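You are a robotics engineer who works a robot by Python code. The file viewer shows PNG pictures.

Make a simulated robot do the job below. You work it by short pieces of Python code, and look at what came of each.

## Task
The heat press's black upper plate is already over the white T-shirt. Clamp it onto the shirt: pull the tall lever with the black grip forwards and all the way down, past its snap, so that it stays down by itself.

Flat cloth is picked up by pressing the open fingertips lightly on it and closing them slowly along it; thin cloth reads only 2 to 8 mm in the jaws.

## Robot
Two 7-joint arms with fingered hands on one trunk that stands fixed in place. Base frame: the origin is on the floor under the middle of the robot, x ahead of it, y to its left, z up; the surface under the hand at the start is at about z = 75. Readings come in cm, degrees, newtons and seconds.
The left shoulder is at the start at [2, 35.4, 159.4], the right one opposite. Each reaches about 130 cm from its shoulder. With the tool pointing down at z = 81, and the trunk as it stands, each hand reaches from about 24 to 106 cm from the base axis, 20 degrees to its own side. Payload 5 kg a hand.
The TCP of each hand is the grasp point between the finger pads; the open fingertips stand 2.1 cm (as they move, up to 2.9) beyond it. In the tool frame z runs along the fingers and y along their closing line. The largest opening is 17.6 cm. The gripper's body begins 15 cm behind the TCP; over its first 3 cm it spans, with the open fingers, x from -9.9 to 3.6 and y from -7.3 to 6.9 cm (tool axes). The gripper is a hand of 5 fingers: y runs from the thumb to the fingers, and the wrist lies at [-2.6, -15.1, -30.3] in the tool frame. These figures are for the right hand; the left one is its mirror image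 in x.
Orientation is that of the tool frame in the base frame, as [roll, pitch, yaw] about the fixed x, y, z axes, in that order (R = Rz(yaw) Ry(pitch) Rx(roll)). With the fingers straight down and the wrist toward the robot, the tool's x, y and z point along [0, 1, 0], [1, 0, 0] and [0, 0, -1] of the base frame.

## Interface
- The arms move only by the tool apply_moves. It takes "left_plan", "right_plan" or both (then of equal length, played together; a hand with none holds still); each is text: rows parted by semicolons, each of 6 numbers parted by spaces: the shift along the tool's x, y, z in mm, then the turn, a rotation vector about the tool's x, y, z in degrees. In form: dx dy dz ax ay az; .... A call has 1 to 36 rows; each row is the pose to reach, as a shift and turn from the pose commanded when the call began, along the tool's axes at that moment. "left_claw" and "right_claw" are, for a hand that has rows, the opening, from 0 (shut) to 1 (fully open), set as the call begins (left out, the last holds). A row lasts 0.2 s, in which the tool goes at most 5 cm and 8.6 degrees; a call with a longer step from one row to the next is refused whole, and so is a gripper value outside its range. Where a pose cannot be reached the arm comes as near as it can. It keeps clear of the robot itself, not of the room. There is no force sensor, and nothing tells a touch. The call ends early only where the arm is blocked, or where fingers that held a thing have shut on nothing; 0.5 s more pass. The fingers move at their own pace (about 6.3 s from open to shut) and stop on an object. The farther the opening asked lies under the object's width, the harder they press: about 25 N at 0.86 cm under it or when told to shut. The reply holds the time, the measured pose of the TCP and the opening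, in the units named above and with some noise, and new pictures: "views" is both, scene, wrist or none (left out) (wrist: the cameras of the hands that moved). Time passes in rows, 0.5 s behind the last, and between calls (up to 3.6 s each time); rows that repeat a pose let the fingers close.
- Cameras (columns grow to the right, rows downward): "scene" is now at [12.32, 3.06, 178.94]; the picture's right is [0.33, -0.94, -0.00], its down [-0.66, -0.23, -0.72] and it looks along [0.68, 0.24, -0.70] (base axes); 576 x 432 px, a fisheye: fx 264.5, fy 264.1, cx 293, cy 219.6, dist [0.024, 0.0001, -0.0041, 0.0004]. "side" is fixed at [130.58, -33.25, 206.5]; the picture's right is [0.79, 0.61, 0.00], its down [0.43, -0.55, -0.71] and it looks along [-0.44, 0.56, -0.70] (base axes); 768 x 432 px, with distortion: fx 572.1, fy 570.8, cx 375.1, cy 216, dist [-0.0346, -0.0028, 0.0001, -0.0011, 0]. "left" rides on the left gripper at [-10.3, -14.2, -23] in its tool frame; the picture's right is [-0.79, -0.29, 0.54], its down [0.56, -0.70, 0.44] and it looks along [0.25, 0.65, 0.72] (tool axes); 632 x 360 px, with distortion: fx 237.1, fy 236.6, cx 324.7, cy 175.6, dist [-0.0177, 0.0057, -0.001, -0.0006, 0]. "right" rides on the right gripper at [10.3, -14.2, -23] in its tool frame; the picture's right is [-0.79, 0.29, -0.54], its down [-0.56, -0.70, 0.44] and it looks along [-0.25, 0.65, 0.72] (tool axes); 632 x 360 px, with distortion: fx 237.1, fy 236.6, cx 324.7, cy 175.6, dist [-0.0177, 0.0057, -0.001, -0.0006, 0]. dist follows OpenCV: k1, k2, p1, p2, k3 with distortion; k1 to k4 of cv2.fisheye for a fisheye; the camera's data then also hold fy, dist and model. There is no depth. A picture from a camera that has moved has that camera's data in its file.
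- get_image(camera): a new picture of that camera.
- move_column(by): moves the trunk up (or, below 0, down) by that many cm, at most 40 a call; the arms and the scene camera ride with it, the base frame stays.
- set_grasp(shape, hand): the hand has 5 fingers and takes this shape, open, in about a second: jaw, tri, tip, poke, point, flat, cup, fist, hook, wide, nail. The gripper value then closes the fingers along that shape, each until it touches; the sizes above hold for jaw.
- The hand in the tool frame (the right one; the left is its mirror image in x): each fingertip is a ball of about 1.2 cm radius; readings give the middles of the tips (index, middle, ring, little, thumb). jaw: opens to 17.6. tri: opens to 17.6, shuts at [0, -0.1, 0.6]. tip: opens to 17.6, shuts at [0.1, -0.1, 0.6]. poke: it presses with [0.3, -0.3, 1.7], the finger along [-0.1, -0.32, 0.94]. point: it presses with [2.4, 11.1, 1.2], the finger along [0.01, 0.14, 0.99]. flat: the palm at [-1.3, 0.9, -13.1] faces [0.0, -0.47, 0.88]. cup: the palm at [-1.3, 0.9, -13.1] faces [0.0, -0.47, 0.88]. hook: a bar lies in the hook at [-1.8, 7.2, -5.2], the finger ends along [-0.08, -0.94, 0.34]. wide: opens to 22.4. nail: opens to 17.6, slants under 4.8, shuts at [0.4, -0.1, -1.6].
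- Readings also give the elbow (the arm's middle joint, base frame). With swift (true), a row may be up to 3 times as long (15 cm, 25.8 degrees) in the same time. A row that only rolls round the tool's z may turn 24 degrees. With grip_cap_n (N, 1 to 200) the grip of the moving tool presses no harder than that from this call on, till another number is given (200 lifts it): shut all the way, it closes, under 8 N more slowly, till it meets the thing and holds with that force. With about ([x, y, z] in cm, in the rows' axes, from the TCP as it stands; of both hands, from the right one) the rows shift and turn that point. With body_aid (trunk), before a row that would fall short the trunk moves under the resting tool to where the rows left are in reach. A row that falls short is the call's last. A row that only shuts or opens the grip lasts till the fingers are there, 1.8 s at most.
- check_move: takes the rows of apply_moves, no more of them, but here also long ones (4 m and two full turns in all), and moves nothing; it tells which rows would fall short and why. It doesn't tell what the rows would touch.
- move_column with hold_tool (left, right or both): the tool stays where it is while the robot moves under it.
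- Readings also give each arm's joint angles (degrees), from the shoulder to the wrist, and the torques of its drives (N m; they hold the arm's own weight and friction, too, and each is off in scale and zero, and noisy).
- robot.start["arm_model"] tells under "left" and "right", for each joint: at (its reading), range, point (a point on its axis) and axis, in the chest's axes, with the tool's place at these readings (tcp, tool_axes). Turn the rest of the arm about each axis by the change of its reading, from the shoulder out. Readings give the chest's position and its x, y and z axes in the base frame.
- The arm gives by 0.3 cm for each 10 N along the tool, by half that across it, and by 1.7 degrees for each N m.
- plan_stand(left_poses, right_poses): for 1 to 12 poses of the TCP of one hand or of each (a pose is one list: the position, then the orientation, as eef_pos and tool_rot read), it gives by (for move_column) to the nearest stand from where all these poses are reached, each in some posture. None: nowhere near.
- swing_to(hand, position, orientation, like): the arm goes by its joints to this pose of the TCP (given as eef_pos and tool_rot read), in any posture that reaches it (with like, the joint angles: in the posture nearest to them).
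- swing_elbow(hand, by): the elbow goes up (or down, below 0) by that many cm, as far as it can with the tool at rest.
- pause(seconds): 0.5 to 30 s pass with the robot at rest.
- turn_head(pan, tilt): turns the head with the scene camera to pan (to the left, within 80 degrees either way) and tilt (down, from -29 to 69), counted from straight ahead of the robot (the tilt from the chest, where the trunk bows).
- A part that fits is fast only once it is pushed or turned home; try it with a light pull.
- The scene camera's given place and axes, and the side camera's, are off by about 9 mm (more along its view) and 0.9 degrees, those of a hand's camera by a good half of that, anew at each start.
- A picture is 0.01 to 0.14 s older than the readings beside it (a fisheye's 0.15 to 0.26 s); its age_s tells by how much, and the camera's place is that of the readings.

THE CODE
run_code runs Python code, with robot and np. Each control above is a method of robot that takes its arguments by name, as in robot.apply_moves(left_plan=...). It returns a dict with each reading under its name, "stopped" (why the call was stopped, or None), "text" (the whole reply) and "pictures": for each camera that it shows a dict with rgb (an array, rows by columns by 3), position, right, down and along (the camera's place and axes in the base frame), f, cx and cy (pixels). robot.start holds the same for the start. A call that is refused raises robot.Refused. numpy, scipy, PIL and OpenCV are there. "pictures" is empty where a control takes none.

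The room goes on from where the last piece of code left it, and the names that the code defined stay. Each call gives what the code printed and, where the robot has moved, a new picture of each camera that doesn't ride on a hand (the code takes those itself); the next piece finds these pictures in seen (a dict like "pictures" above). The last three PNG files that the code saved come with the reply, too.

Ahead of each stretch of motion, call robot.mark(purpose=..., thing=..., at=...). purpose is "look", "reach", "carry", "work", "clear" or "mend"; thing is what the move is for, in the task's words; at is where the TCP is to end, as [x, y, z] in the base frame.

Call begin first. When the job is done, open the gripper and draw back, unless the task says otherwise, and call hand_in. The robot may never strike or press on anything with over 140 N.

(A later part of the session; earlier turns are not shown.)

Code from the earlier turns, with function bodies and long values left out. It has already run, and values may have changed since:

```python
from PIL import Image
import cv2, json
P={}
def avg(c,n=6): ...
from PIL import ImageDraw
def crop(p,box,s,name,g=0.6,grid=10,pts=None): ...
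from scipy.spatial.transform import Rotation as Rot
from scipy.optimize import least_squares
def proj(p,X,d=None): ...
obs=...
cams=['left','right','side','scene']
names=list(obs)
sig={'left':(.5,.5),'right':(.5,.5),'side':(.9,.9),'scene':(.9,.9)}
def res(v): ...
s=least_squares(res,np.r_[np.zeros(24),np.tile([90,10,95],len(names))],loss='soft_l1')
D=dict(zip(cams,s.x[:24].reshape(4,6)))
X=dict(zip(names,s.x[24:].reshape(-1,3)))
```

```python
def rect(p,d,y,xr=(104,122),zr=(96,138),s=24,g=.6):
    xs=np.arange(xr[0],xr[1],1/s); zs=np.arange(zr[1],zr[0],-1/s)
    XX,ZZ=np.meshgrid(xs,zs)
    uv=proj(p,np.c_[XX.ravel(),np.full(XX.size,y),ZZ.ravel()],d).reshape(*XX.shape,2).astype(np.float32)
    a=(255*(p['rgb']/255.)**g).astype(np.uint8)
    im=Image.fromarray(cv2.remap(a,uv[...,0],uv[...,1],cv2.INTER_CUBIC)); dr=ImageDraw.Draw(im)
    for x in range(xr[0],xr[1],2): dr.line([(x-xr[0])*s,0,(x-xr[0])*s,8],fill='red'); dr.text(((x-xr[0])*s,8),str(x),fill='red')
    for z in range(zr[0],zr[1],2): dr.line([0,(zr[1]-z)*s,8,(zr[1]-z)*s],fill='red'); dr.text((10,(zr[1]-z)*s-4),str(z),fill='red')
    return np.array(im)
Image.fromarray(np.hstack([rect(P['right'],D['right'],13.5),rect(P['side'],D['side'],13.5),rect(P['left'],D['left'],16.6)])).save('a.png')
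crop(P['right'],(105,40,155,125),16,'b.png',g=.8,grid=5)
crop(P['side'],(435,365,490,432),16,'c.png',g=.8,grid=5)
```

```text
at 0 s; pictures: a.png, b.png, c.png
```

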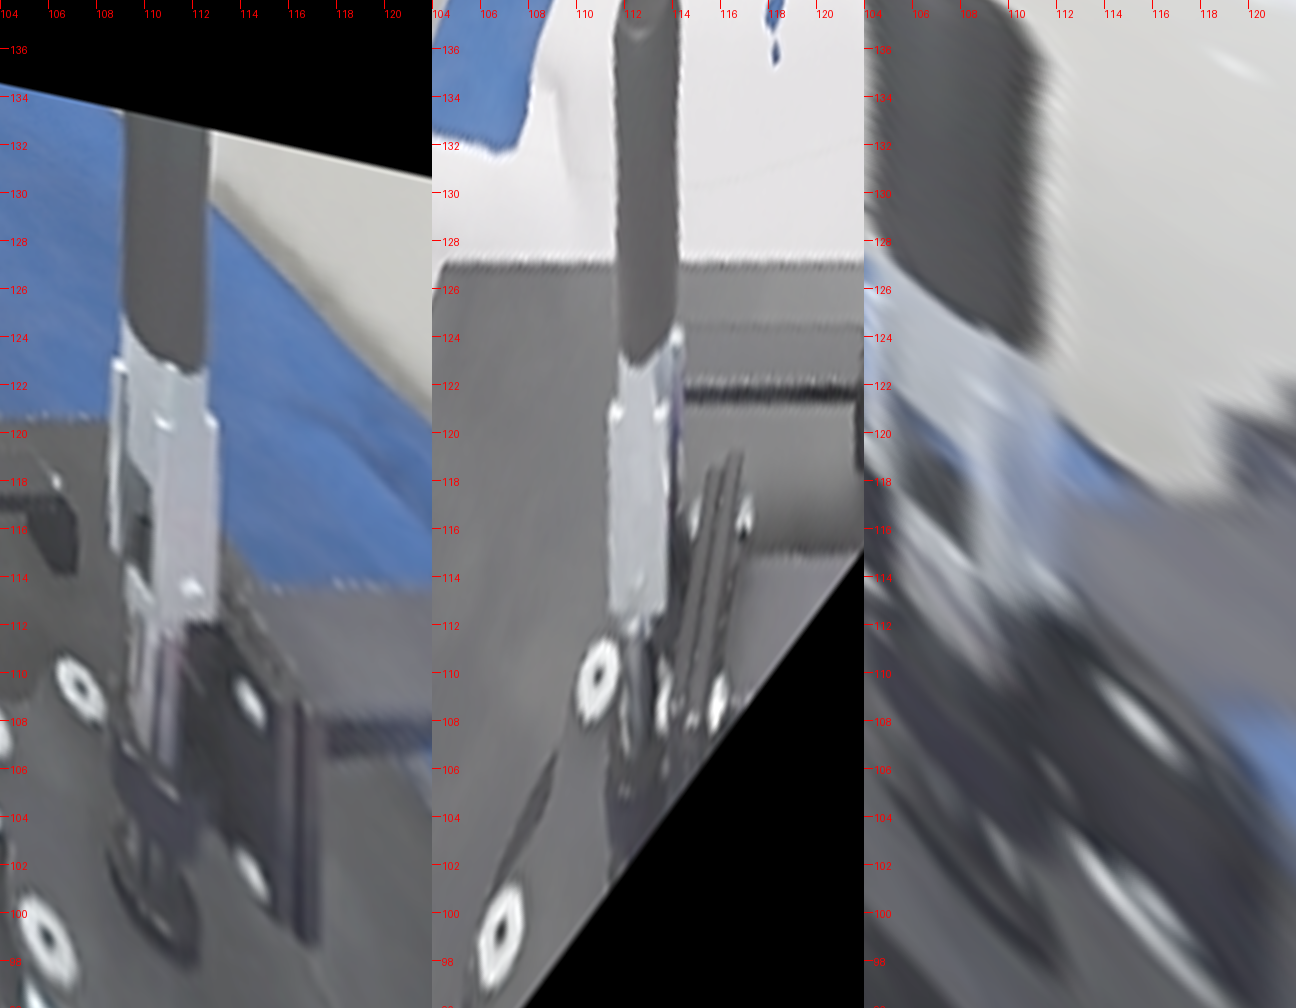

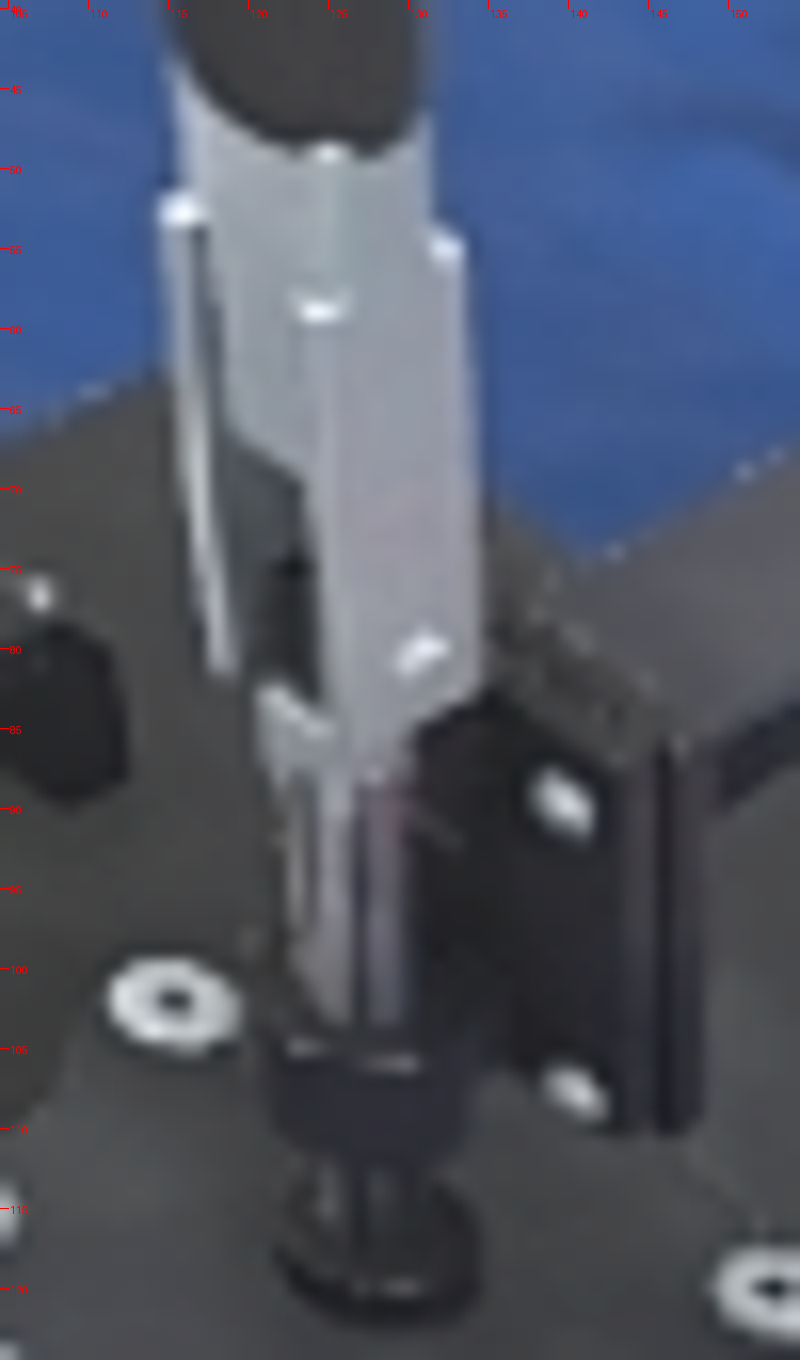

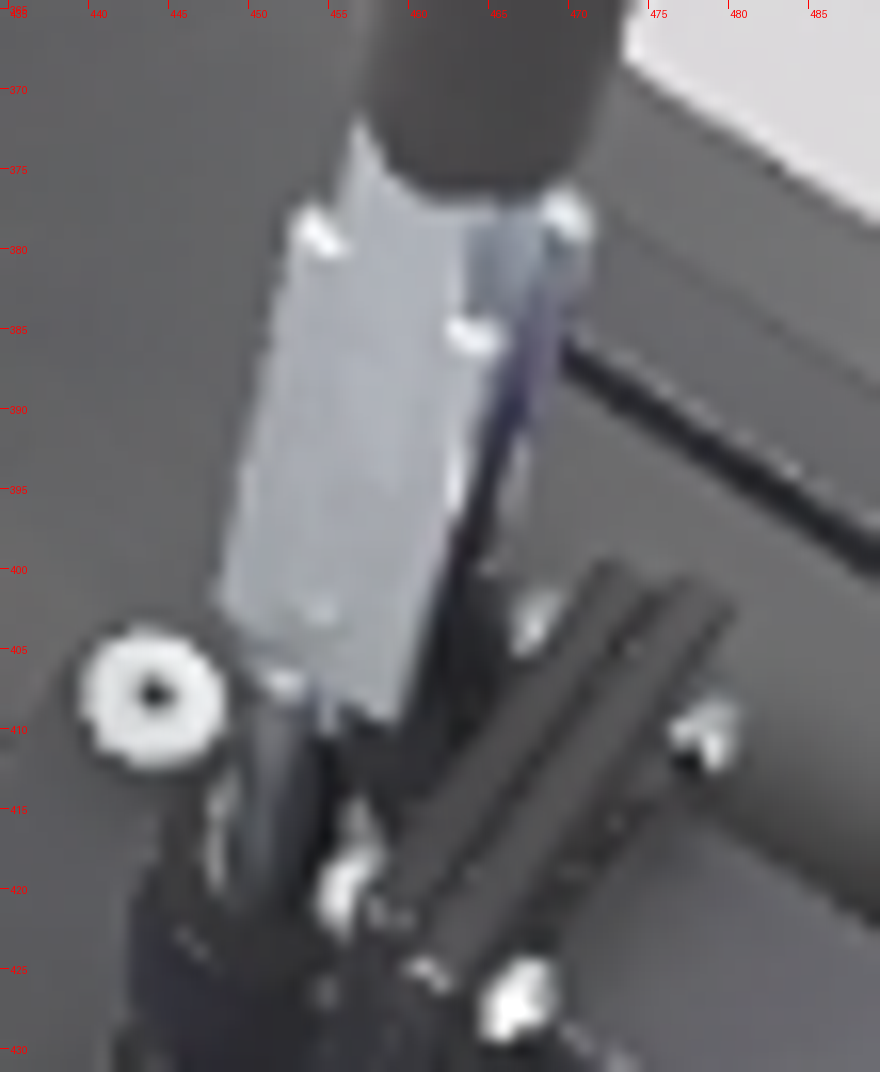

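```python
PIV=np.array([112.3,15.05,113.4])
def Rof(rpy): return Rot.from_euler('xyz',rpy,degrees=True).as_matrix()
def pose(th,a,bar,r=16.5,hand='left',off=(0,0,0)):
    t=np.radians(th); a=np.radians(a)
    u=np.array([-np.sin(t),0,np.cos(t)]); n=np.array([np.cos(t),0,np.sin(t)])
    sg=1 if hand=='left' else -1
    l=np.array([0,sg,0.])
    z=np.cos(a)*n-np.sin(a)*l; y=np.sin(a)*n+np.cos(a)*l; x=np.cross(y,z)
    R=np.c_[x,y,z]; b=np.array([sg*bar[0],bar[1],bar[2]])
    return PIV+r*u-R@b+np.array(off),R
def rows(cur,poses):
    p0,R0=cur; out=[]
    for p,R in poses:
        d=R0.T@(p-p0)*10; w=np.degrees(Rot.from_matrix(R0.T@R).as_rotvec())
        out.append(' '.join('%.2f'%v for v in np.r_[d,w]))
    return '; '.join(out)
S=robot.start
for hand in ['left','right']:
    cur=(np.array(S[hand+'_eef_pos']),Rof(S[hand+'_tool_rot']))
    for a0 in [70,85]:
        bar=(1.8,3.5,-8.5)
        ps=[pose(0,a0,(1.8,-1,0),hand=hand)]+[pose(th,a0+(135-a0)*min(th/90,1),bar,hand=hand) for th in range(0,140,10)]
        r=robot.check_move(**{hand+'_plan':rows(cur,ps)})
        print(hand,a0,r['text'])
```

```text
left 70 left hand would fall short: row 1, 2, 3, 4, 5, 6, 7, 8, 9, 10, 11, 12, 13, 14, 15 (row 1: joint 1, 2 at its end (1 is at the shoulder); short by 16.6 cm and 28.0 degrees; the last pose is in reach with the trunk moved by -40.0 cm; with body_aid the robot looks for a place from which the rows are in reach)
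left fingertips at the last pose, as now bent (base frame): [[98.5, 4.0, 99.7], [100.9, 3.9, 101.6], [102.7, 4.3, 103.9], [103.5, 6.8, 107.2], [108.5, 18.3, 89.7]]
left 85 left hand would fall short: row 1, 2, 3, 4, 5, 6, 7, 8, 9, 10, 11, 12, 13, 14, 15 (row 1: joint 1, 5 at its end (1 is at the shoulder); short by 24.5 cm and 41.0 degrees; the last pose is in reach with the trunk moved by -40.0 cm; with body_aid the robot looks for a place from which the rows are in reach)
left fingertips at the last pose, as now bent (base frame): [[98.5, 4.0, 99.7], [100.9, 3.9, 101.6], [102.7, 4.3, 103.9], [103.5, 6.8, 107.2], [108.5, 18.3, 89.7]]
right 70 right hand would fall short: row 2, 3, 4, 5, 6, 7, 8, 9, 10, 11, 12, 13, 14, 15 (row 2: the arm is stretched; short by 4.7 cm and 0.0 degrees; the last pose is in reach with the trunk moved by -45.0 cm; with body_aid the robot looks for a place from which the rows are in reach)
right fingertips at the last pose, as now bent (base frame): [[98.4, 26.0, 99.6], [100.7, 26.1, 101.5], [102.6, 25.6, 103.8], [103.3, 23.2, 107.1], [108.3, 11.6, 89.5]]
right 85 right hand would fall short: row 1, 2, 3, 4, 5, 6, 7, 8, 9, 10, 11, 12, 13, 14, 15 (row 1: joint 7 at its end (1 is at the shoulder); short by 6.6 cm and 11.0 degrees; the last pose is in reach with the trunk moved by -45.0 cm; with body_aid the robot looks for a place from which the rows are in reach)
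right fingertips at the last pose, as now bent (base frame): [[98.4, 26.0, 99.6], [100.7, 26.1, 101.5], [102.6, 25.6, 103.8], [103.3, 23.2, 107.1], [108.3, 11.6, 89.5]]
at 0 s; pictures: scene, side
```

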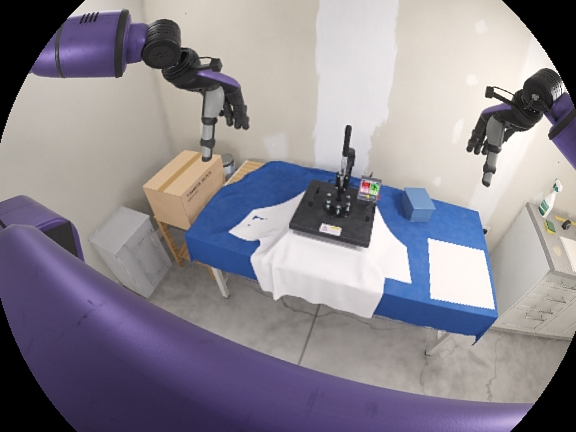

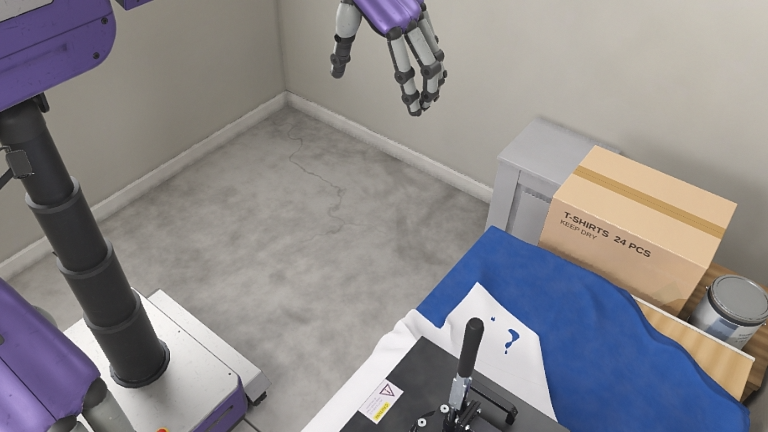

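```python
AM=S['arm_model']; CH=np.array(S['chest position']); CR=np.array(S['chest axes']).T
def fk(hand,q,dz=0,ch=None,cr=None):
    m=AM[hand]; R=np.eye(3); t=np.zeros(3); pts=[]; axs=[]
    ch=(CH+[0,0,dz]) if ch is None else ch; cr=CR if cr is None else cr
    for i in range(7):
        p=np.array(m['point'][i]); ax=np.array(m['axis'][i]); ax=ax/np.linalg.norm(ax)
        pts.append(ch+cr@(R@p+t)); axs.append(cr@R@ax)
        Ri=Rot.from_rotvec(ax*np.radians(q[i]-m['at'][i])).as_matrix()
        t=t+R@(p-Ri@p); R=R@Ri
    return ch+cr@(R@np.array(m['tcp'])+t), cr@R@np.array(m['tool_axes']).T, np.array(pts), np.array(axs)
for h in ['left','right']:
    p,R,pts,_=fk(h,S[h+'_joint angles']); print(p,S[h+'_eef_pos'],R,pts[3],S[h+'_elbow'])
def ik(hand,T,q0,dz=0,w=0.002):
    rg=np.array(AM[hand]['range'])
    def f(q):
        p,R,_,_=fk(hand,q,dz)
        return np.r_[p-T[0],np.degrees(Rot.from_matrix(R.T@T[1]).as_rotvec())*.5,w*(q-q0)]
    s=least_squares(f,np.clip(q0,rg[:,0]+3.1,rg[:,1]-3.1),bounds=(rg[:,0]+3,rg[:,1]-3),max_nfev=60)
    return s.x,np.linalg.norm(s.fun[:6])
rng=np.random.default_rng(0)
for hand in ['left','right']:
  for dz in [0,-20]:
    T=pose(0,70,(1.8,3.5,-8.5),hand=hand); print(hand,dz)
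    rg=np.array(AM[hand]['range'])
    for k in range(8):
        q0=np.array(S[hand+'_joint angles']) if k==0 else rng.uniform(rg[:,0],rg[:,1])*.7
        q,e=ik(hand,T,q0,dz); print(q.round(),round(e,2),fk(hand,q,dz)[2][3])
```

```text
[ 67.62  44.05 146.22] [69.69, 43.89, 145.21] [[ 0.    1.    0.01]
 [ 1.   -0.   -0.  ]
 [-0.    0.01 -1.  ]] [ 16.84  74.62 186.92] [16.51, 74.25, 187.13]
[ 86.42 -31.05 145.57] [88.55, -31.11, 144.13] [[-0.    1.    0.02]
 [ 1.    0.   -0.  ]
 [-0.    0.02 -1.  ]] [ 41.9  -65.62 159.07] [41.67, -65.8, 159.43]
left 0
[-63. 144.  39.  95. 150.  20.  55.] 24.29 [ 40.55  62.94 175.86]
[  75.   18. -102.   48.   84.   22.   96.] 0.0 [ 48.71  47.78 146.21]
[  48.   -3.   -4.   48.  -99.   29. -169.] 0.02 [ 41.3   32.79 128.54]
[ 87. -20. 138.  48. -10. -59. -44.] 0.0 [ 49.66  20.87 154.45]
[ 56.  14. -50.  48. -29.  11. 165.] 0.0 [ 44.05  44.51 133.81]
[  48.   -1.   -8.   48.  -95.   27. -169.] 0.01 [ 41.45  34.2  128.64]
[  48.   -1.   -8.   48.  -94.   27. -169.] 0.0 [ 41.45  34.23 128.64]
[  69.   19.  -87.   48. -114.  -16.  -79.] 0.01 [ 47.37  48.07 142.39]
left -20
[-63. 144.  49.  90. 154.  17.  51.] 15.89 [ 40.59  62.56 156.39]
[  87.   25.  -98.   62.  -67.  -10. -111.] 0.0 [ 48.71  53.34 136.51]
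[  81.   25.  -85.   62.  -54.   -5. -134.] 0.0 [ 48.2   53.45 132.32]
[ 53.  -4.  -2.  62.  52. -38.  44.] 0.01 [ 44.24  31.98 112.78]
[ 56.   8. -23.  62.  61. -27.  57.] 0.0 [ 45.1   40.79 114.51]
[ 72.  23. -68.  62.  55.  -5. 104.] 0.0 [ 47.4   52.19 126.48]
[ 54.   2. -12.  62.  57. -33.  50.] 0.01 [ 44.62  36.52 113.18]
[ 54. -11.  11.  62.  45. -44.  36.] 0.0 [ 43.94  26.73 113.52]
right 0
[  69.  -18.  -74.    9. -133.  -16.  -74.] 1.15 [ 45.8  -16.57 144.07]
[  73.  -18. -116.    9.  -85.  -19.  -78.] 1.15 [ 45.81 -16.57 144.11]
[  80.  -20.  144.    5.  111.   21. -169.] 10.17 [ 48.43 -20.32 148.22]
[ 66. -20. -24.  11. 161. -14. -57.] 1.17 [ 45.67 -16.85 143.38]
[ 68. -19. -55.   9.  24.  15. 111.] 1.15 [ 45.79 -16.56 144.05]
[ 69. -18. -69.   9.  41.  15. 107.] 1.15 [ 45.79 -16.54 144.08]
[ 68. -18. -61.   9.  31.  15. 109.] 1.15 [ 45.79 -16.55 144.06]
[  69.  -18.  -73.    9. -133.  -16.  -74.] 1.15 [ 45.8  -16.57 144.06]
right -20
[  66.  -15.  -28.   37. -144.   12. -106.] 0.0 [ 46.94 -20.59 123.02]
[ 64. -20. -13.  37.  38. -16.  56.] 0.0 [ 45.56 -17.52 122.35]
[ 78.  -6. -75.  37. 161.   8.  -1.] 0.01 [ 50.47 -26.83 130.14]
[ 64. -20. -13.  37.  38. -16.  56.] 0.01 [ 45.55 -17.52 122.34]
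[ 72.  -9. -53.  37.  15.  -8. 122.] 0.0 [ 49.1  -24.77 126.11]
[ 85. -20. 144.   5. 145.  25. 157.] 5.0 [ 49.27 -20.32 132.53]
[ 64. -20. -13.  37.  38. -16.  56.] 0.0 [ 45.56 -17.52 122.35]
[ 64. -20. -13.  37.  38. -16.  56.] 0.0 [ 45.56 -17.52 122.35]
at 0 s; pictures: none, as the robot has not moved
```

```python
_fk=fk
def fk(hand,q,dz=0):
    p,R,pts,axs=_fk(hand,q,dz)
    return CR@p,CR@R,pts@CR.T,axs@CR.T
for h in ['left','right']:
    p,R,pts,_=fk(h,S[h+'_joint angles']); print(p,S[h+'_eef_pos'])
for hand,q0 in [('left',[85,25,-90,60,70,-5,100]),('right',[85,0,-60,50,-130,20,-110])]:
  for dz in [-25,-35]:
    q=np.array(q0,float); print(hand,dz)
    for th in range(0,140,15):
        T=pose(th,70+60*min(th/90,1),(1.8,4.5,-7.5),r=18,hand=hand)
        q,e=ik(hand,T,q,dz); pts=fk(hand,q,dz)[2]; print(th,q.round(),round(e,2),pts[3],pts[5])
```

```text
[ 69.81  44.05 145.19] [69.69, 43.89, 145.21]
[ 88.59 -31.05 144.26] [88.55, -31.11, 144.13]
left -25
0 [ 73.  27. -61.  71.  46. -14. 111.] 0.0 [ 48.39  54.93 121.66] [ 86.11  29.75 130.58]
15 [ 75.  33. -75.  72.  40.  11. 115.] 0.0 [ 46.69  59.32 123.42] [ 85.41  34.07 123.98]
30 [ 75.  33. -81.  67.  32.  32. 114.] 0.0 [ 46.33  59.77 123.06] [ 86.75  37.82 118.48]
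45 [ 75.  31. -84.  58.  23.  51. 109.] 0.0 [ 47.15  58.08 122.66] [ 89.31  40.88 114.71]
60 [ 76.  27. -87.  47.  15.  66. 101.] 0.0 [ 48.59  55.14 122.74] [ 92.12  43.15 112.8 ]
75 [ 77.  24. -90.  38.   7.  76.  90.] 0.0 [ 49.95  52.08 123.26] [ 94.26  44.56 112.46]
90 [ 78.  22. -93.  34.  -0.  78.  77.] 0.0 [ 50.58  50.78 124.01] [ 95.12  45.08 113.04]
105 [ 75.  16. -91.  21.  -1.  84.  59.] 0.0 [ 51.33  45.38 121.24] [ 95.79  45.08 108.6 ]
120 [ 73.  10. -90.   9.  -2.  86.  42.] 1.54 [ 51.52  40.32 119.24] [ 95.33  44.79 105.21]
135 [ 71.   9. -87.   9.  -4.  82.  25.] 3.98 [ 51.15  39.93 118.04] [ 94.64  44.04 102.91]
left -35
0 [ 83.  28. -69.  71.  52. -16. 115.] 0.0 [ 49.45  55.76 119.79] [ 86.11  29.75 130.58]
15 [ 85.  34. -81.  73.  46.   8. 118.] 0.0 [ 47.34  60.11 120.81] [ 85.41  34.07 123.97]
30 [ 85.  35. -86.  70.  37.  29. 116.] 0.0 [ 46.78  60.97 120.07] [ 86.75  37.82 118.48]
45 [ 84.  33. -90.  62.  28.  47. 112.] 0.0 [ 47.39  59.78 119.36] [ 89.31  40.88 114.7 ]
60 [ 84.  30. -92.  53.  20.  62. 104.] 0.0 [ 48.61  57.4  119.17] [ 92.12  43.15 112.8 ]
75 [ 85.  27. -95.  45.  12.  72.  93.] 0.0 [ 49.77  54.94 119.51] [ 94.26  44.56 112.46]
90 [ 86.  26. -98.  41.   4.  74.  81.] 0.0 [ 50.31  53.82 120.27] [ 95.12  45.08 113.04]
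105 [ 83.  23. -95.  35.   2.  76.  64.] 0.0 [ 50.84  51.4  117.3 ] [ 95.8   45.08 108.6 ]
120 [ 79.  11. -94.  12.   2.  87.  48.] 0.01 [ 52.5   41.81 114.19] [ 97.58  45.08 104.5 ]
135 [ 77.  10. -93.   9.   1.  85.  31.] 2.25 [ 52.34  40.2  112.65] [ 97.05  44.56 101.77]
right -25
0 [  65.  -11.  -32.   52. -159.   22.  -85.] 0.0 [ 49.21 -23.58 116.34] [ 86.12   0.34 130.57]
15 [  68.    2.  -57.   57. -150.    1.  -78.] 0.0 [ 50.82 -33.76 116.69] [ 85.41  -3.98 123.97]
30 [  70.    6.  -69.   55. -156.  -20.  -73.] 0.0 [ 51.34 -37.42 118.18] [ 86.76  -7.72 118.48]
45 [  73.    6.  -78.   47. -161.  -38.  -77.] 0.0 [ 51.86 -37.38 119.79] [ 89.33 -10.78 114.7 ]
60 [  77.    4.  -89.   37. -161.  -54.  -85.] 0.0 [ 52.6  -35.05 122.27] [ 92.13 -13.05 112.8 ]
75 [  79.   -0. -100.   26. -161.  -64.  -95.] 0.0 [ 52.82 -31.41 123.89] [ 94.28 -14.46 112.47]
90 [  81.   -3. -110.   21. -161.  -67. -106.] 0.0 [ 52.8  -29.32 124.81] [ 95.13 -14.98 113.04]
105 [  77.   -8. -111.    9. -161.  -71. -122.] 0.79 [ 51.14 -24.8  121.15] [ 94.63 -15.05 108.89]
120 [  75.   -8. -110.    9. -161.  -67. -140.] 2.71 [ 50.62 -24.78 119.43] [ 93.63 -15.03 105.59]
135 [  73.   -8. -109.    9. -161.  -63. -157.] 5.29 [ 50.18 -24.63 118.24] [ 92.79 -14.74 103.29]
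right -35
0 [  74.  -10.  -37.   51. -157.   27.  -78.] 0.0 [ 51.48 -24.77 113.06] [ 86.12   0.34 130.57]
15 [  75.    2.  -57.   59. -146.    6.  -77.] 0.0 [ 52.48 -34.31 112.46] [ 85.41  -3.98 123.97]
30 [  78.    8.  -72.   58. -150.  -15.  -72.] 0.0 [ 52.81 -38.83 114.43] [ 86.76  -7.72 118.48]
45 [  80.    9.  -79.   52. -158.  -33.  -73.] 0.0 [ 52.97 -39.32 115.44] [ 89.33 -10.78 114.7 ]
60 [  83.    7.  -88.   44. -161.  -48.  -80.] 0.0 [ 53.4  -37.84 117.45] [ 92.13 -13.05 112.8 ]
75 [  86.    4.  -99.   36. -161.  -58.  -90.] 0.0 [ 53.73 -35.43 119.72] [ 94.28 -14.46 112.47]
90 [  89.    2. -110.   33. -161.  -61. -102.] 0.0 [ 53.85 -33.91 121.64] [ 95.13 -14.98 113.04]
105 [  85.   -2. -110.   24. -161.  -65. -118.] 0.0 [ 53.31 -30.46 118.13] [ 95.81 -14.98 108.61]
120 [  80.   -8. -110.    9. -161.  -70. -133.] 1.11 [ 51.75 -24.79 114.22] [ 95.94 -15.04 104.79]
135 [  79.   -8. -110.    9. -161.  -66. -151.] 3.46 [ 51.4  -24.72 112.78] [ 95.27 -14.91 102.02]
at 0 s; pictures: none, as the robot has not moved
```

```python
robot.mark(purpose='reach',thing='tall lever with the black grip',at=[110.5,7.0,133.0])
r=robot.set_grasp(shape='hook',hand='left'); print(r['text']); last=r
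Q={c:avg(c,3) for c in ['side','scene','left']}
crop(Q['side'],(300,0,480,130),6,'a.png')
crop(Q['scene'],(170,40,280,170),7,'b.png')
crop(Q['left'],(0,0,632,360),2,'c.png',grid=50,g=.8)
```

```text
time: 1.6
left_eef_pos: [69.65, 43.94, 145.18]
left_tool_rot: [-180.0, -0.1, 89.9]
left_opening: 4.0
left_shape: hook
left_fingertips: [[-1.48, 5.84, -2.76], [1.81, 6.65, -1.69], [5.04, 5.99, -2.33], [8.27, 4.41, -4.89], [-8.65, 8.62, -7.24]]
left_joint angles: [-22.3, 126.5, 27.9, 120.7, 87.0, -49.5, 58.6]
left_joint torques: [46.15, 27.24, 27.73, -16.39, -3.66, 2.88, 0.51]
left_elbow: [17.01, 74.49, 187.05]
right_eef_pos: [88.42, -31.17, 143.95]
right_tool_rot: [180.0, 0.1, 90.0]
right_opening: 17.58
right_shape: jaw
right_fingertips: [[1.08, 9.99, 0.6], [-1.9, 9.97, 0.68], [-4.78, 10.12, -0.04], [-7.52, 9.8, -3.25], [0.09, -10.03, 0.37]]
right_joint angles: [87.3, 41.2, -67.4, 94.3, -119.7, 86.4, -132.0]
right_joint torques: [75.51, 0.06, 36.3, 5.44, -3.44, -3.78, 0.37]
right_elbow: [41.98, -65.89, 159.25]
trunk travel left (down, up): [-75.2, 4.9]
chest position: [2.31, 0.07, 159.44]
chest axes: [[0.9999, -0.0002, -0.0148], [0.0002, 1.0, -0.0001], [0.0148, 0.0001, 0.9999]]
head pan, tilt: [19.4, 43.3]
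at 2 s; pictures: scene, side, a.png, b.png, c.png
```

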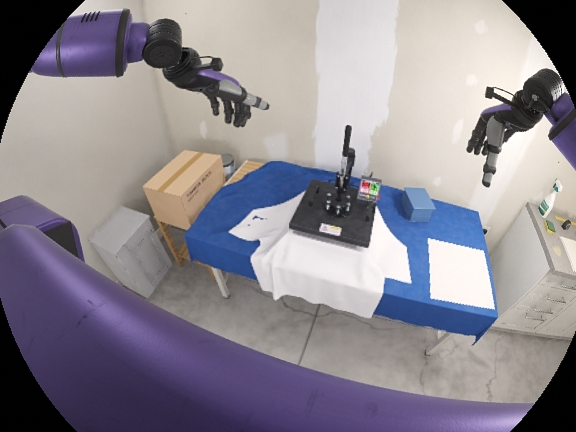

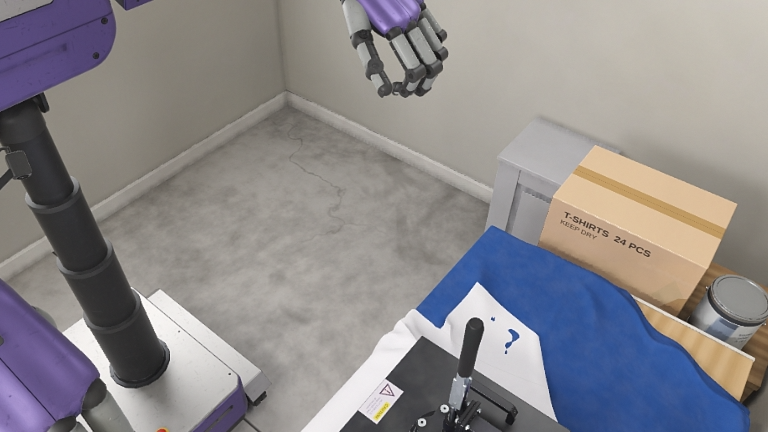

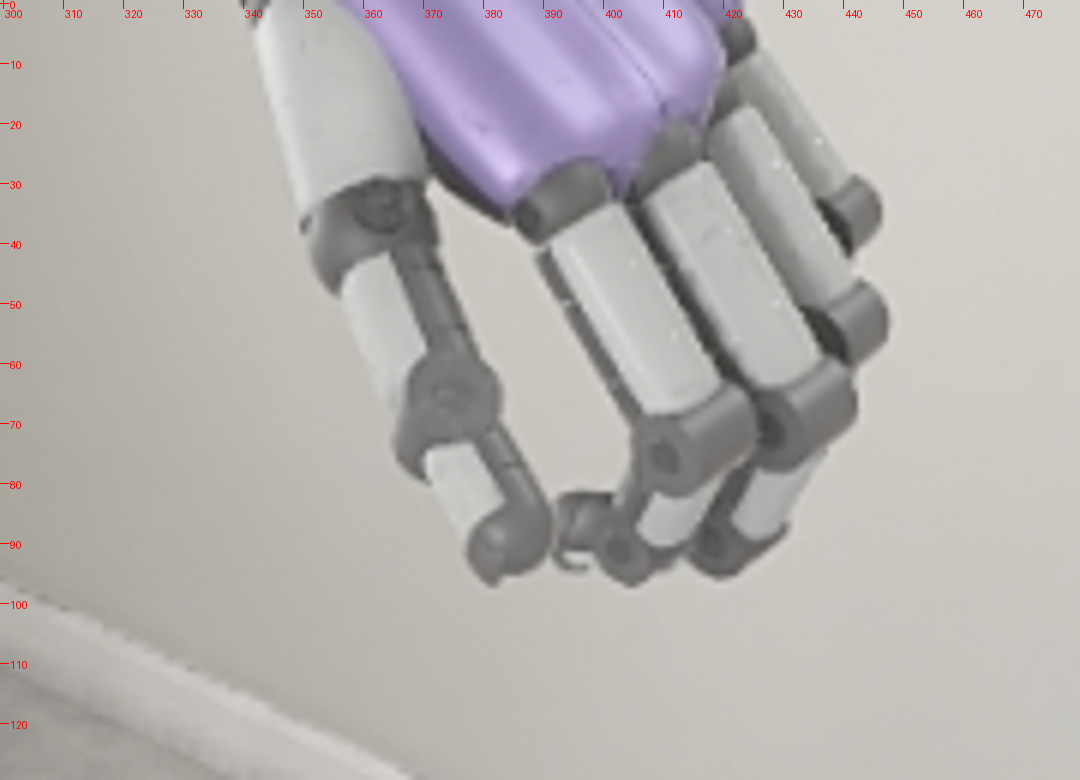

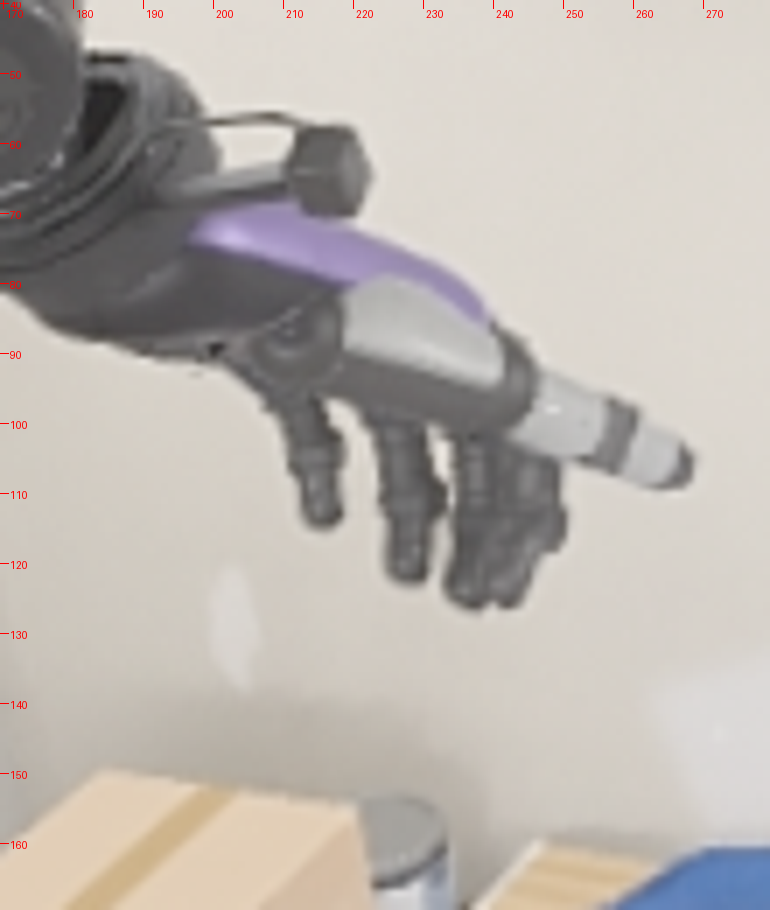

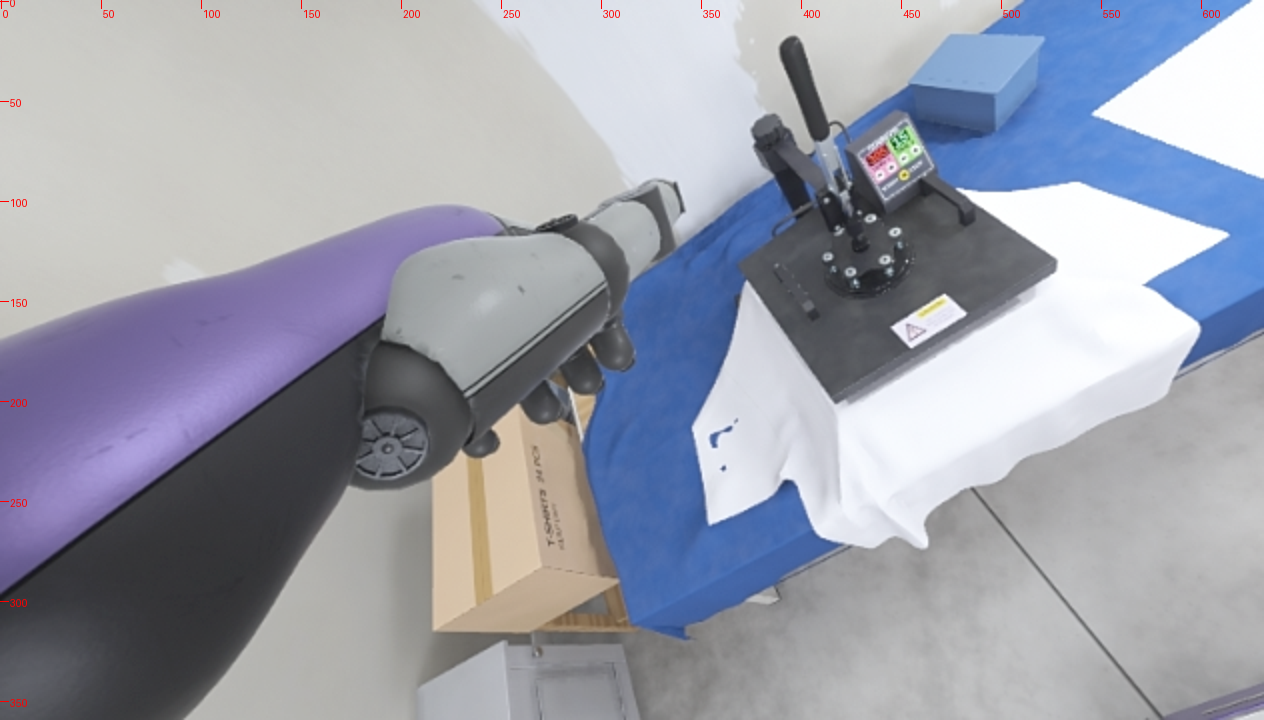

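```python
def cur_of(r,h='left'): return np.array(r[h+'_eef_pos']),Rof(r[h+'_tool_rot'])
p0,R0=cur_of(last)
tips=np.array(last['left_fingertips'])@R0.T+p0
for c in ['side','scene','left']: print(c,proj(Q[c],tips,D[c]).round(1).tolist(), proj(Q[c],tips).round(1).tolist())
def onx(uv,x,c='side'):
    s=least_squares(lambda v:proj(Q[c],p0+R0@np.r_[x,v],D[c])[0]-uv,[5,-5]); return s.x
for n,uv,x in [('thumbtip',(385,88),-8.65),('itip',(396.5,86.5),-1.48),('iMCP',(387.5,35),-2.2),('iPIP',(410,75),-2.7),('iDIP',(403,91),-2.6),('mPIP',(428,70),.6),('mDIP',(419,90),.7),('rPIP',(437,55),3.9),('lPIP',(438,36),7.2)]:
    print(n,onx(uv,x))
```

```text
side [[391.0, 89.4], [404.5, 88.5], [411.7, 77.6], [415.5, 56.9], [379.7, 89.8]] [[390.9, 88.4], [404.4, 87.3], [411.5, 76.4], [415.0, 55.6], [379.5, 89.1]]
scene [[239.0, 123.5], [231.4, 124.7], [221.2, 122.8], [208.5, 116.6], [263.9, 108.2]] [[238.6, 124.3], [230.9, 125.5], [220.7, 123.6], [208.0, 117.4], [263.5, 108.9]]
left [[310.8, 175.9], [294.5, 189.2], [273.6, 204.3], [241.4, 220.7], [331.9, 102.9]] [[310.3, 174.9], [294.4, 187.8], [274.0, 202.6], [242.8, 218.4], [330.6, 104.0]]
thumbtip [ 9.77 -8.07]
itip [ 7.07 -3.87]
iMCP [  5.19 -13.88]
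iPIP [10.76 -8.26]
iDIP [ 9.37 -4.37]
mPIP [12.35 -8.37]
mDIP [10.69 -3.51]
rPIP [11.93 -9.79]
lPIP [  9.76 -11.5 ]
at 2 s; pictures: none, as the robot has not moved
```

```python
RG=17.3
Tpre=pose(0,66,(1.8,-0.5,9),r=RG+1.0)
print(Tpre[0],Rot.from_matrix(Tpre[1]).as_euler('xyz',degrees=True))
qs=np.array(last['left_joint angles'])
for seed in ([60,40,-70,70,70,-15,100],[55,30,-50,70,60,-20,90]):
    q,e=ik('left',Tpre,np.array(seed,float)); print(q,e)
    for s_ in np.linspace(0,1,11):
        p,R,pts,_=fk('left',qs+(q-qs)*s_); print(round(s_,1),p,p+R@[1.8,12,-6],pts[3])
    q2=q
    for dz in [-11,-22,-33]:
        q2,e=ik('left',Tpre,q2,dz); print(dz,q2,e,fk('left',q2,dz)[2][3])
q2=np.array(last['right_joint angles'])
for dz in [-11,-22,-33]:
    q2,e=ik('right',cur_of(last,'right'),q2,dz); print(dz,q2,e)
```

```text
[109.1   23.48 133.5 ] [66. 90.  0.]
[ 61.45  37.4  -72.09  67.04  61.68   9.72  97.22] 0.0006948324981117949
0.0 [ 69.79  44.   145.19] [ 81.8   45.79 151.17] [ 19.68  74.59 186.71]
0.1 [ 74.46  53.7  148.13] [ 84.87  59.11 154.87] [ 14.01  79.2  181.85]
0.2 [ 77.59  62.79 148.72] [ 86.02  71.19 155.17] [  9.93  82.61 175.38]
0.3 [ 80.11  69.91 146.72] [ 86.65  80.51 152.03] [  7.86  84.7  167.88]
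0.4 [ 82.97  73.89 142.64] [ 88.06  85.9  146.28] [  8.01  85.41 160.05]
0.5 [ 86.8   73.98 137.54] [ 91.06  86.7  139.34] [ 10.37  84.71 152.6 ]
0.6 [ 91.69  69.93 132.74] [ 95.81  82.82 132.82] [ 14.72  82.66 146.22]
0.7 [ 97.21  62.03 129.43] [101.8   74.7  128.17] [ 20.6   79.32 141.46]
0.8 [102.54  50.98 128.4 ] [108.12  63.14 126.31] [ 27.46  74.82 138.73]
0.9 [106.76  37.77 129.86] [113.71  49.16 127.58] [ 34.61  69.32 138.21]
1.0 [109.1   23.48 133.5 ] [117.62  33.84 131.7 ] [ 41.4   63.01 139.89]
-11 [ 63.16  39.28 -63.3   73.81  60.17  -1.66  97.27] 0.0009000975136353691 [ 41.11  64.53 130.95]
-22 [ 68.91  40.29 -60.62  77.04  60.48 -10.15  99.59] 0.0002446474625096208 [ 42.04  65.3  124.09]
-33 [ 76.87  40.26 -60.58  77.    65.29 -17.05  98.75] 0.0003039381493865856 [ 43.37  65.28 118.46]
[ 59.9   36.97 -69.08  67.04  55.09   8.52 101.86] 0.0018190608642105048
0.0 [ 69.79  44.   145.19] [ 81.8   45.79 151.17] [ 19.68  74.59 186.71]
0.1 [ 74.66  53.76 148.3 ] [ 85.02  59.18 155.13] [ 14.06  79.21 181.81]
0.2 [ 77.89  63.01 149.05] [ 86.21  71.41 155.65] [ 10.01  82.62 175.31]
0.3 [ 80.43  70.33 147.18] [ 86.81  80.93 152.68] [  7.93  84.71 167.8 ]
0.4 [ 83.26  74.51 143.15] [ 88.14  86.53 147.02] [  8.04  85.4  159.94]
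0.5 [ 87.03  74.77 138.04] [ 91.07  87.53 140.08] [ 10.35  84.69 152.44]
0.6 [ 91.88  70.84 133.17] [ 95.76  83.8  133.49] [ 14.61  82.61 145.97]
0.7 [ 97.38  62.94 129.77] [101.76  75.7  128.7 ] [ 20.41  79.23 141.09]
0.8 [102.71  51.75 128.62] [108.13  64.   126.68] [ 27.2   74.69 138.2 ]
0.9 [106.89  38.23 129.97] [113.75  49.69 127.76] [ 34.31  69.13 137.5 ]
1.0 [109.1   23.47 133.5 ] [117.62  33.84 131.7 ] [ 41.1   62.75 138.97]
-11 [ 63.45  39.38 -63.83  73.81  55.2   -1.44 102.57] 0.0004689778678455542 [ 41.14  64.59 131.13]
-22 [ 70.44  40.9  -63.36  77.04  57.84  -8.93 103.97] 0.000150061655630736 [ 42.07  65.67 125.05]
-33 [ 79.05  41.12 -64.49  77.    64.73 -15.23 101.8 ] 0.0005165324388284467 [ 43.23  65.79 119.82]
-11 [  94.81   38.23  -65.     88.85 -115.5    92.29 -135.66] 0.00016198282335589501
-22 [ 102.81   33.77  -63.38   79.75 -112.66   97.47 -140.46] 0.00022087034673377254
-33 [ 111.41   27.8   -62.71   66.64 -111.46  101.34 -146.9 ] 0.00032940830735201954
at 2 s; pictures: none, as the robot has not moved
```

```python
robot.mark(purpose='reach',thing='tall lever with the black grip',at=[104,35,134])
try:
    r=robot.swing_to(hand='left',position=[104,35,134],orientation=[66,90,0],like=[58,48,-68,72,62,12,98]); print(r['text']); last=r
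except robot.Refused as e: print('refused',e)
```

```text
time: 10.1
left_eef_pos: [104.0, 34.95, 134.12]
left_tool_rot: [78.0, 90.0, 11.9]
left_opening: 4.0
left_shape: hook
left_fingertips: [[-1.36, 5.85, -2.88], [1.81, 6.48, -1.82], [4.86, 5.39, -2.77], [8.18, 3.75, -5.33], [-8.6, 8.44, -7.23]]
left_joint angles: [64.1, 49.6, -79.9, 73.1, 56.2, 15.9, 109.6]
left_joint torques: [70.44, 15.55, 35.07, 8.45, -0.52, 6.97, -0.58]
left_elbow: [33.77, 71.06, 144.59]
right_eef_pos: [88.35, -31.23, 144.09]
right_tool_rot: [180.0, 0.1, 90.0]
right_opening: 17.58
right_shape: jaw
right_fingertips: [[1.08, 9.99, 0.6], [-1.9, 9.97, 0.68], [-4.78, 10.12, -0.04], [-7.52, 9.8, -3.25], [0.09, -10.03, 0.37]]
right_joint angles: [87.4, 41.2, -67.4, 94.4, -119.7, 86.5, -132.0]
right_joint torques: [74.75, 0.49, 32.71, 2.41, -3.86, -3.95, 0.26]
right_elbow: [42.14, -65.92, 159.15]
trunk travel left (down, up): [-75.2, 4.9]
chest position: [2.33, 0.07, 159.44]
chest axes: [[0.9999, 0.0, -0.015], [0.0, 1.0, 0.0], [0.015, 0.0, 0.9999]]
head pan, tilt: [19.4, 43.3]
at 10 s; pictures: scene, side
```

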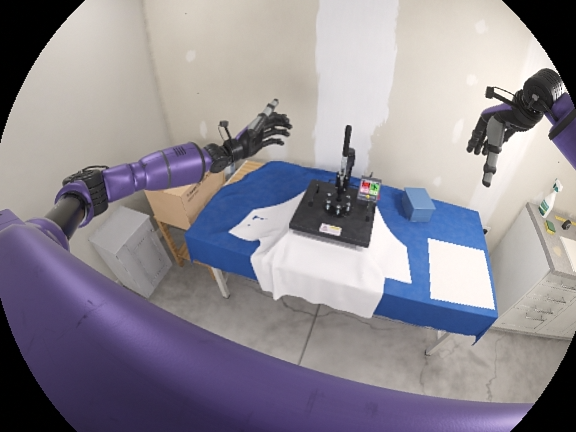

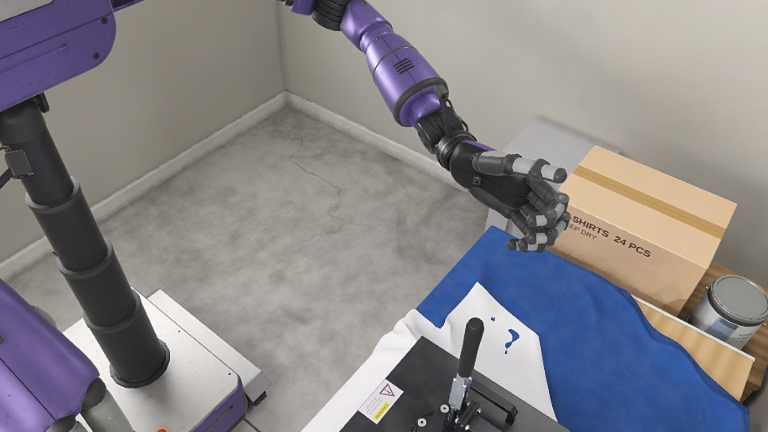

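```python
P2={c:avg(c,4) for c in cams}; last2=last
robot.mark(purpose='reach',thing='tall lever with the black grip',at=[104,35,134])
r=robot.move_column(by=-32,hold_tool='both'); print(r['text']); last=r
P3={c:avg(c,4) for c in cams}; last3=last
def tipsw(r,h='left'):
    p,R=cur_of(r,h); return np.array(r[h+'_fingertips'])@R.T+p
pts=np.vstack([tipsw(last),[X[n] for n in names]])
crop(P3['left'],(250,0,632,360),3,'a.png',grid=20,g=.8,pts=proj(P3['left'],pts,D['left']))
crop(P3['side'],(440,130,600,270),7,'b.png',pts=proj(P3['side'],pts,D['side']))
crop(P3['scene'],(200,20,400,220),6,'c.png',pts=proj(P3['scene'],pts,D['scene']))
```

```text
time: 15.2
left_eef_pos: [103.95, 35.08, 134.21]
left_tool_rot: [20.9, 89.9, -45.2]
left_opening: 4.0
left_shape: hook
left_fingertips: [[-1.36, 5.85, -2.88], [1.81, 6.48, -1.82], [4.86, 5.39, -2.77], [8.18, 3.75, -5.33], [-8.6, 8.44, -7.23]]
left_joint angles: [104.6, 56.3, -100.9, 84.8, 55.8, 1.9, 130.3]
left_joint torques: [72.21, -5.52, 40.76, -2.8, -1.14, 6.13, -0.85]
left_elbow: [33.55, 75.07, 132.8]
right_eef_pos: [88.29, -31.17, 144.16]
right_tool_rot: [180.0, 0.1, 90.0]
right_opening: 17.59
right_shape: jaw
right_fingertips: [[1.08, 9.99, 0.6], [-1.9, 9.97, 0.68], [-4.78, 10.12, -0.04], [-7.52, 9.8, -3.25], [0.09, -10.03, 0.37]]
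right_joint angles: [113.4, 28.9, -61.5, 69.8, -111.6, 102.7, -145.4]
right_joint torques: [75.54, -4.28, 25.04, 0.59, -2.81, -4.73, 0.0]
right_elbow: [45.22, -56.64, 144.7]
trunk travel left (down, up): [-43.2, 36.9]
chest position: [3.17, -0.08, 127.32]
chest axes: [[0.9976, 0.0, -0.0685], [0.0, 1.0, -0.0001], [0.0685, 0.0001, 0.9976]]
head pan, tilt: [19.4, 43.3]
at 15 s; pictures: scene, side, a.png, b.png, c.png
```

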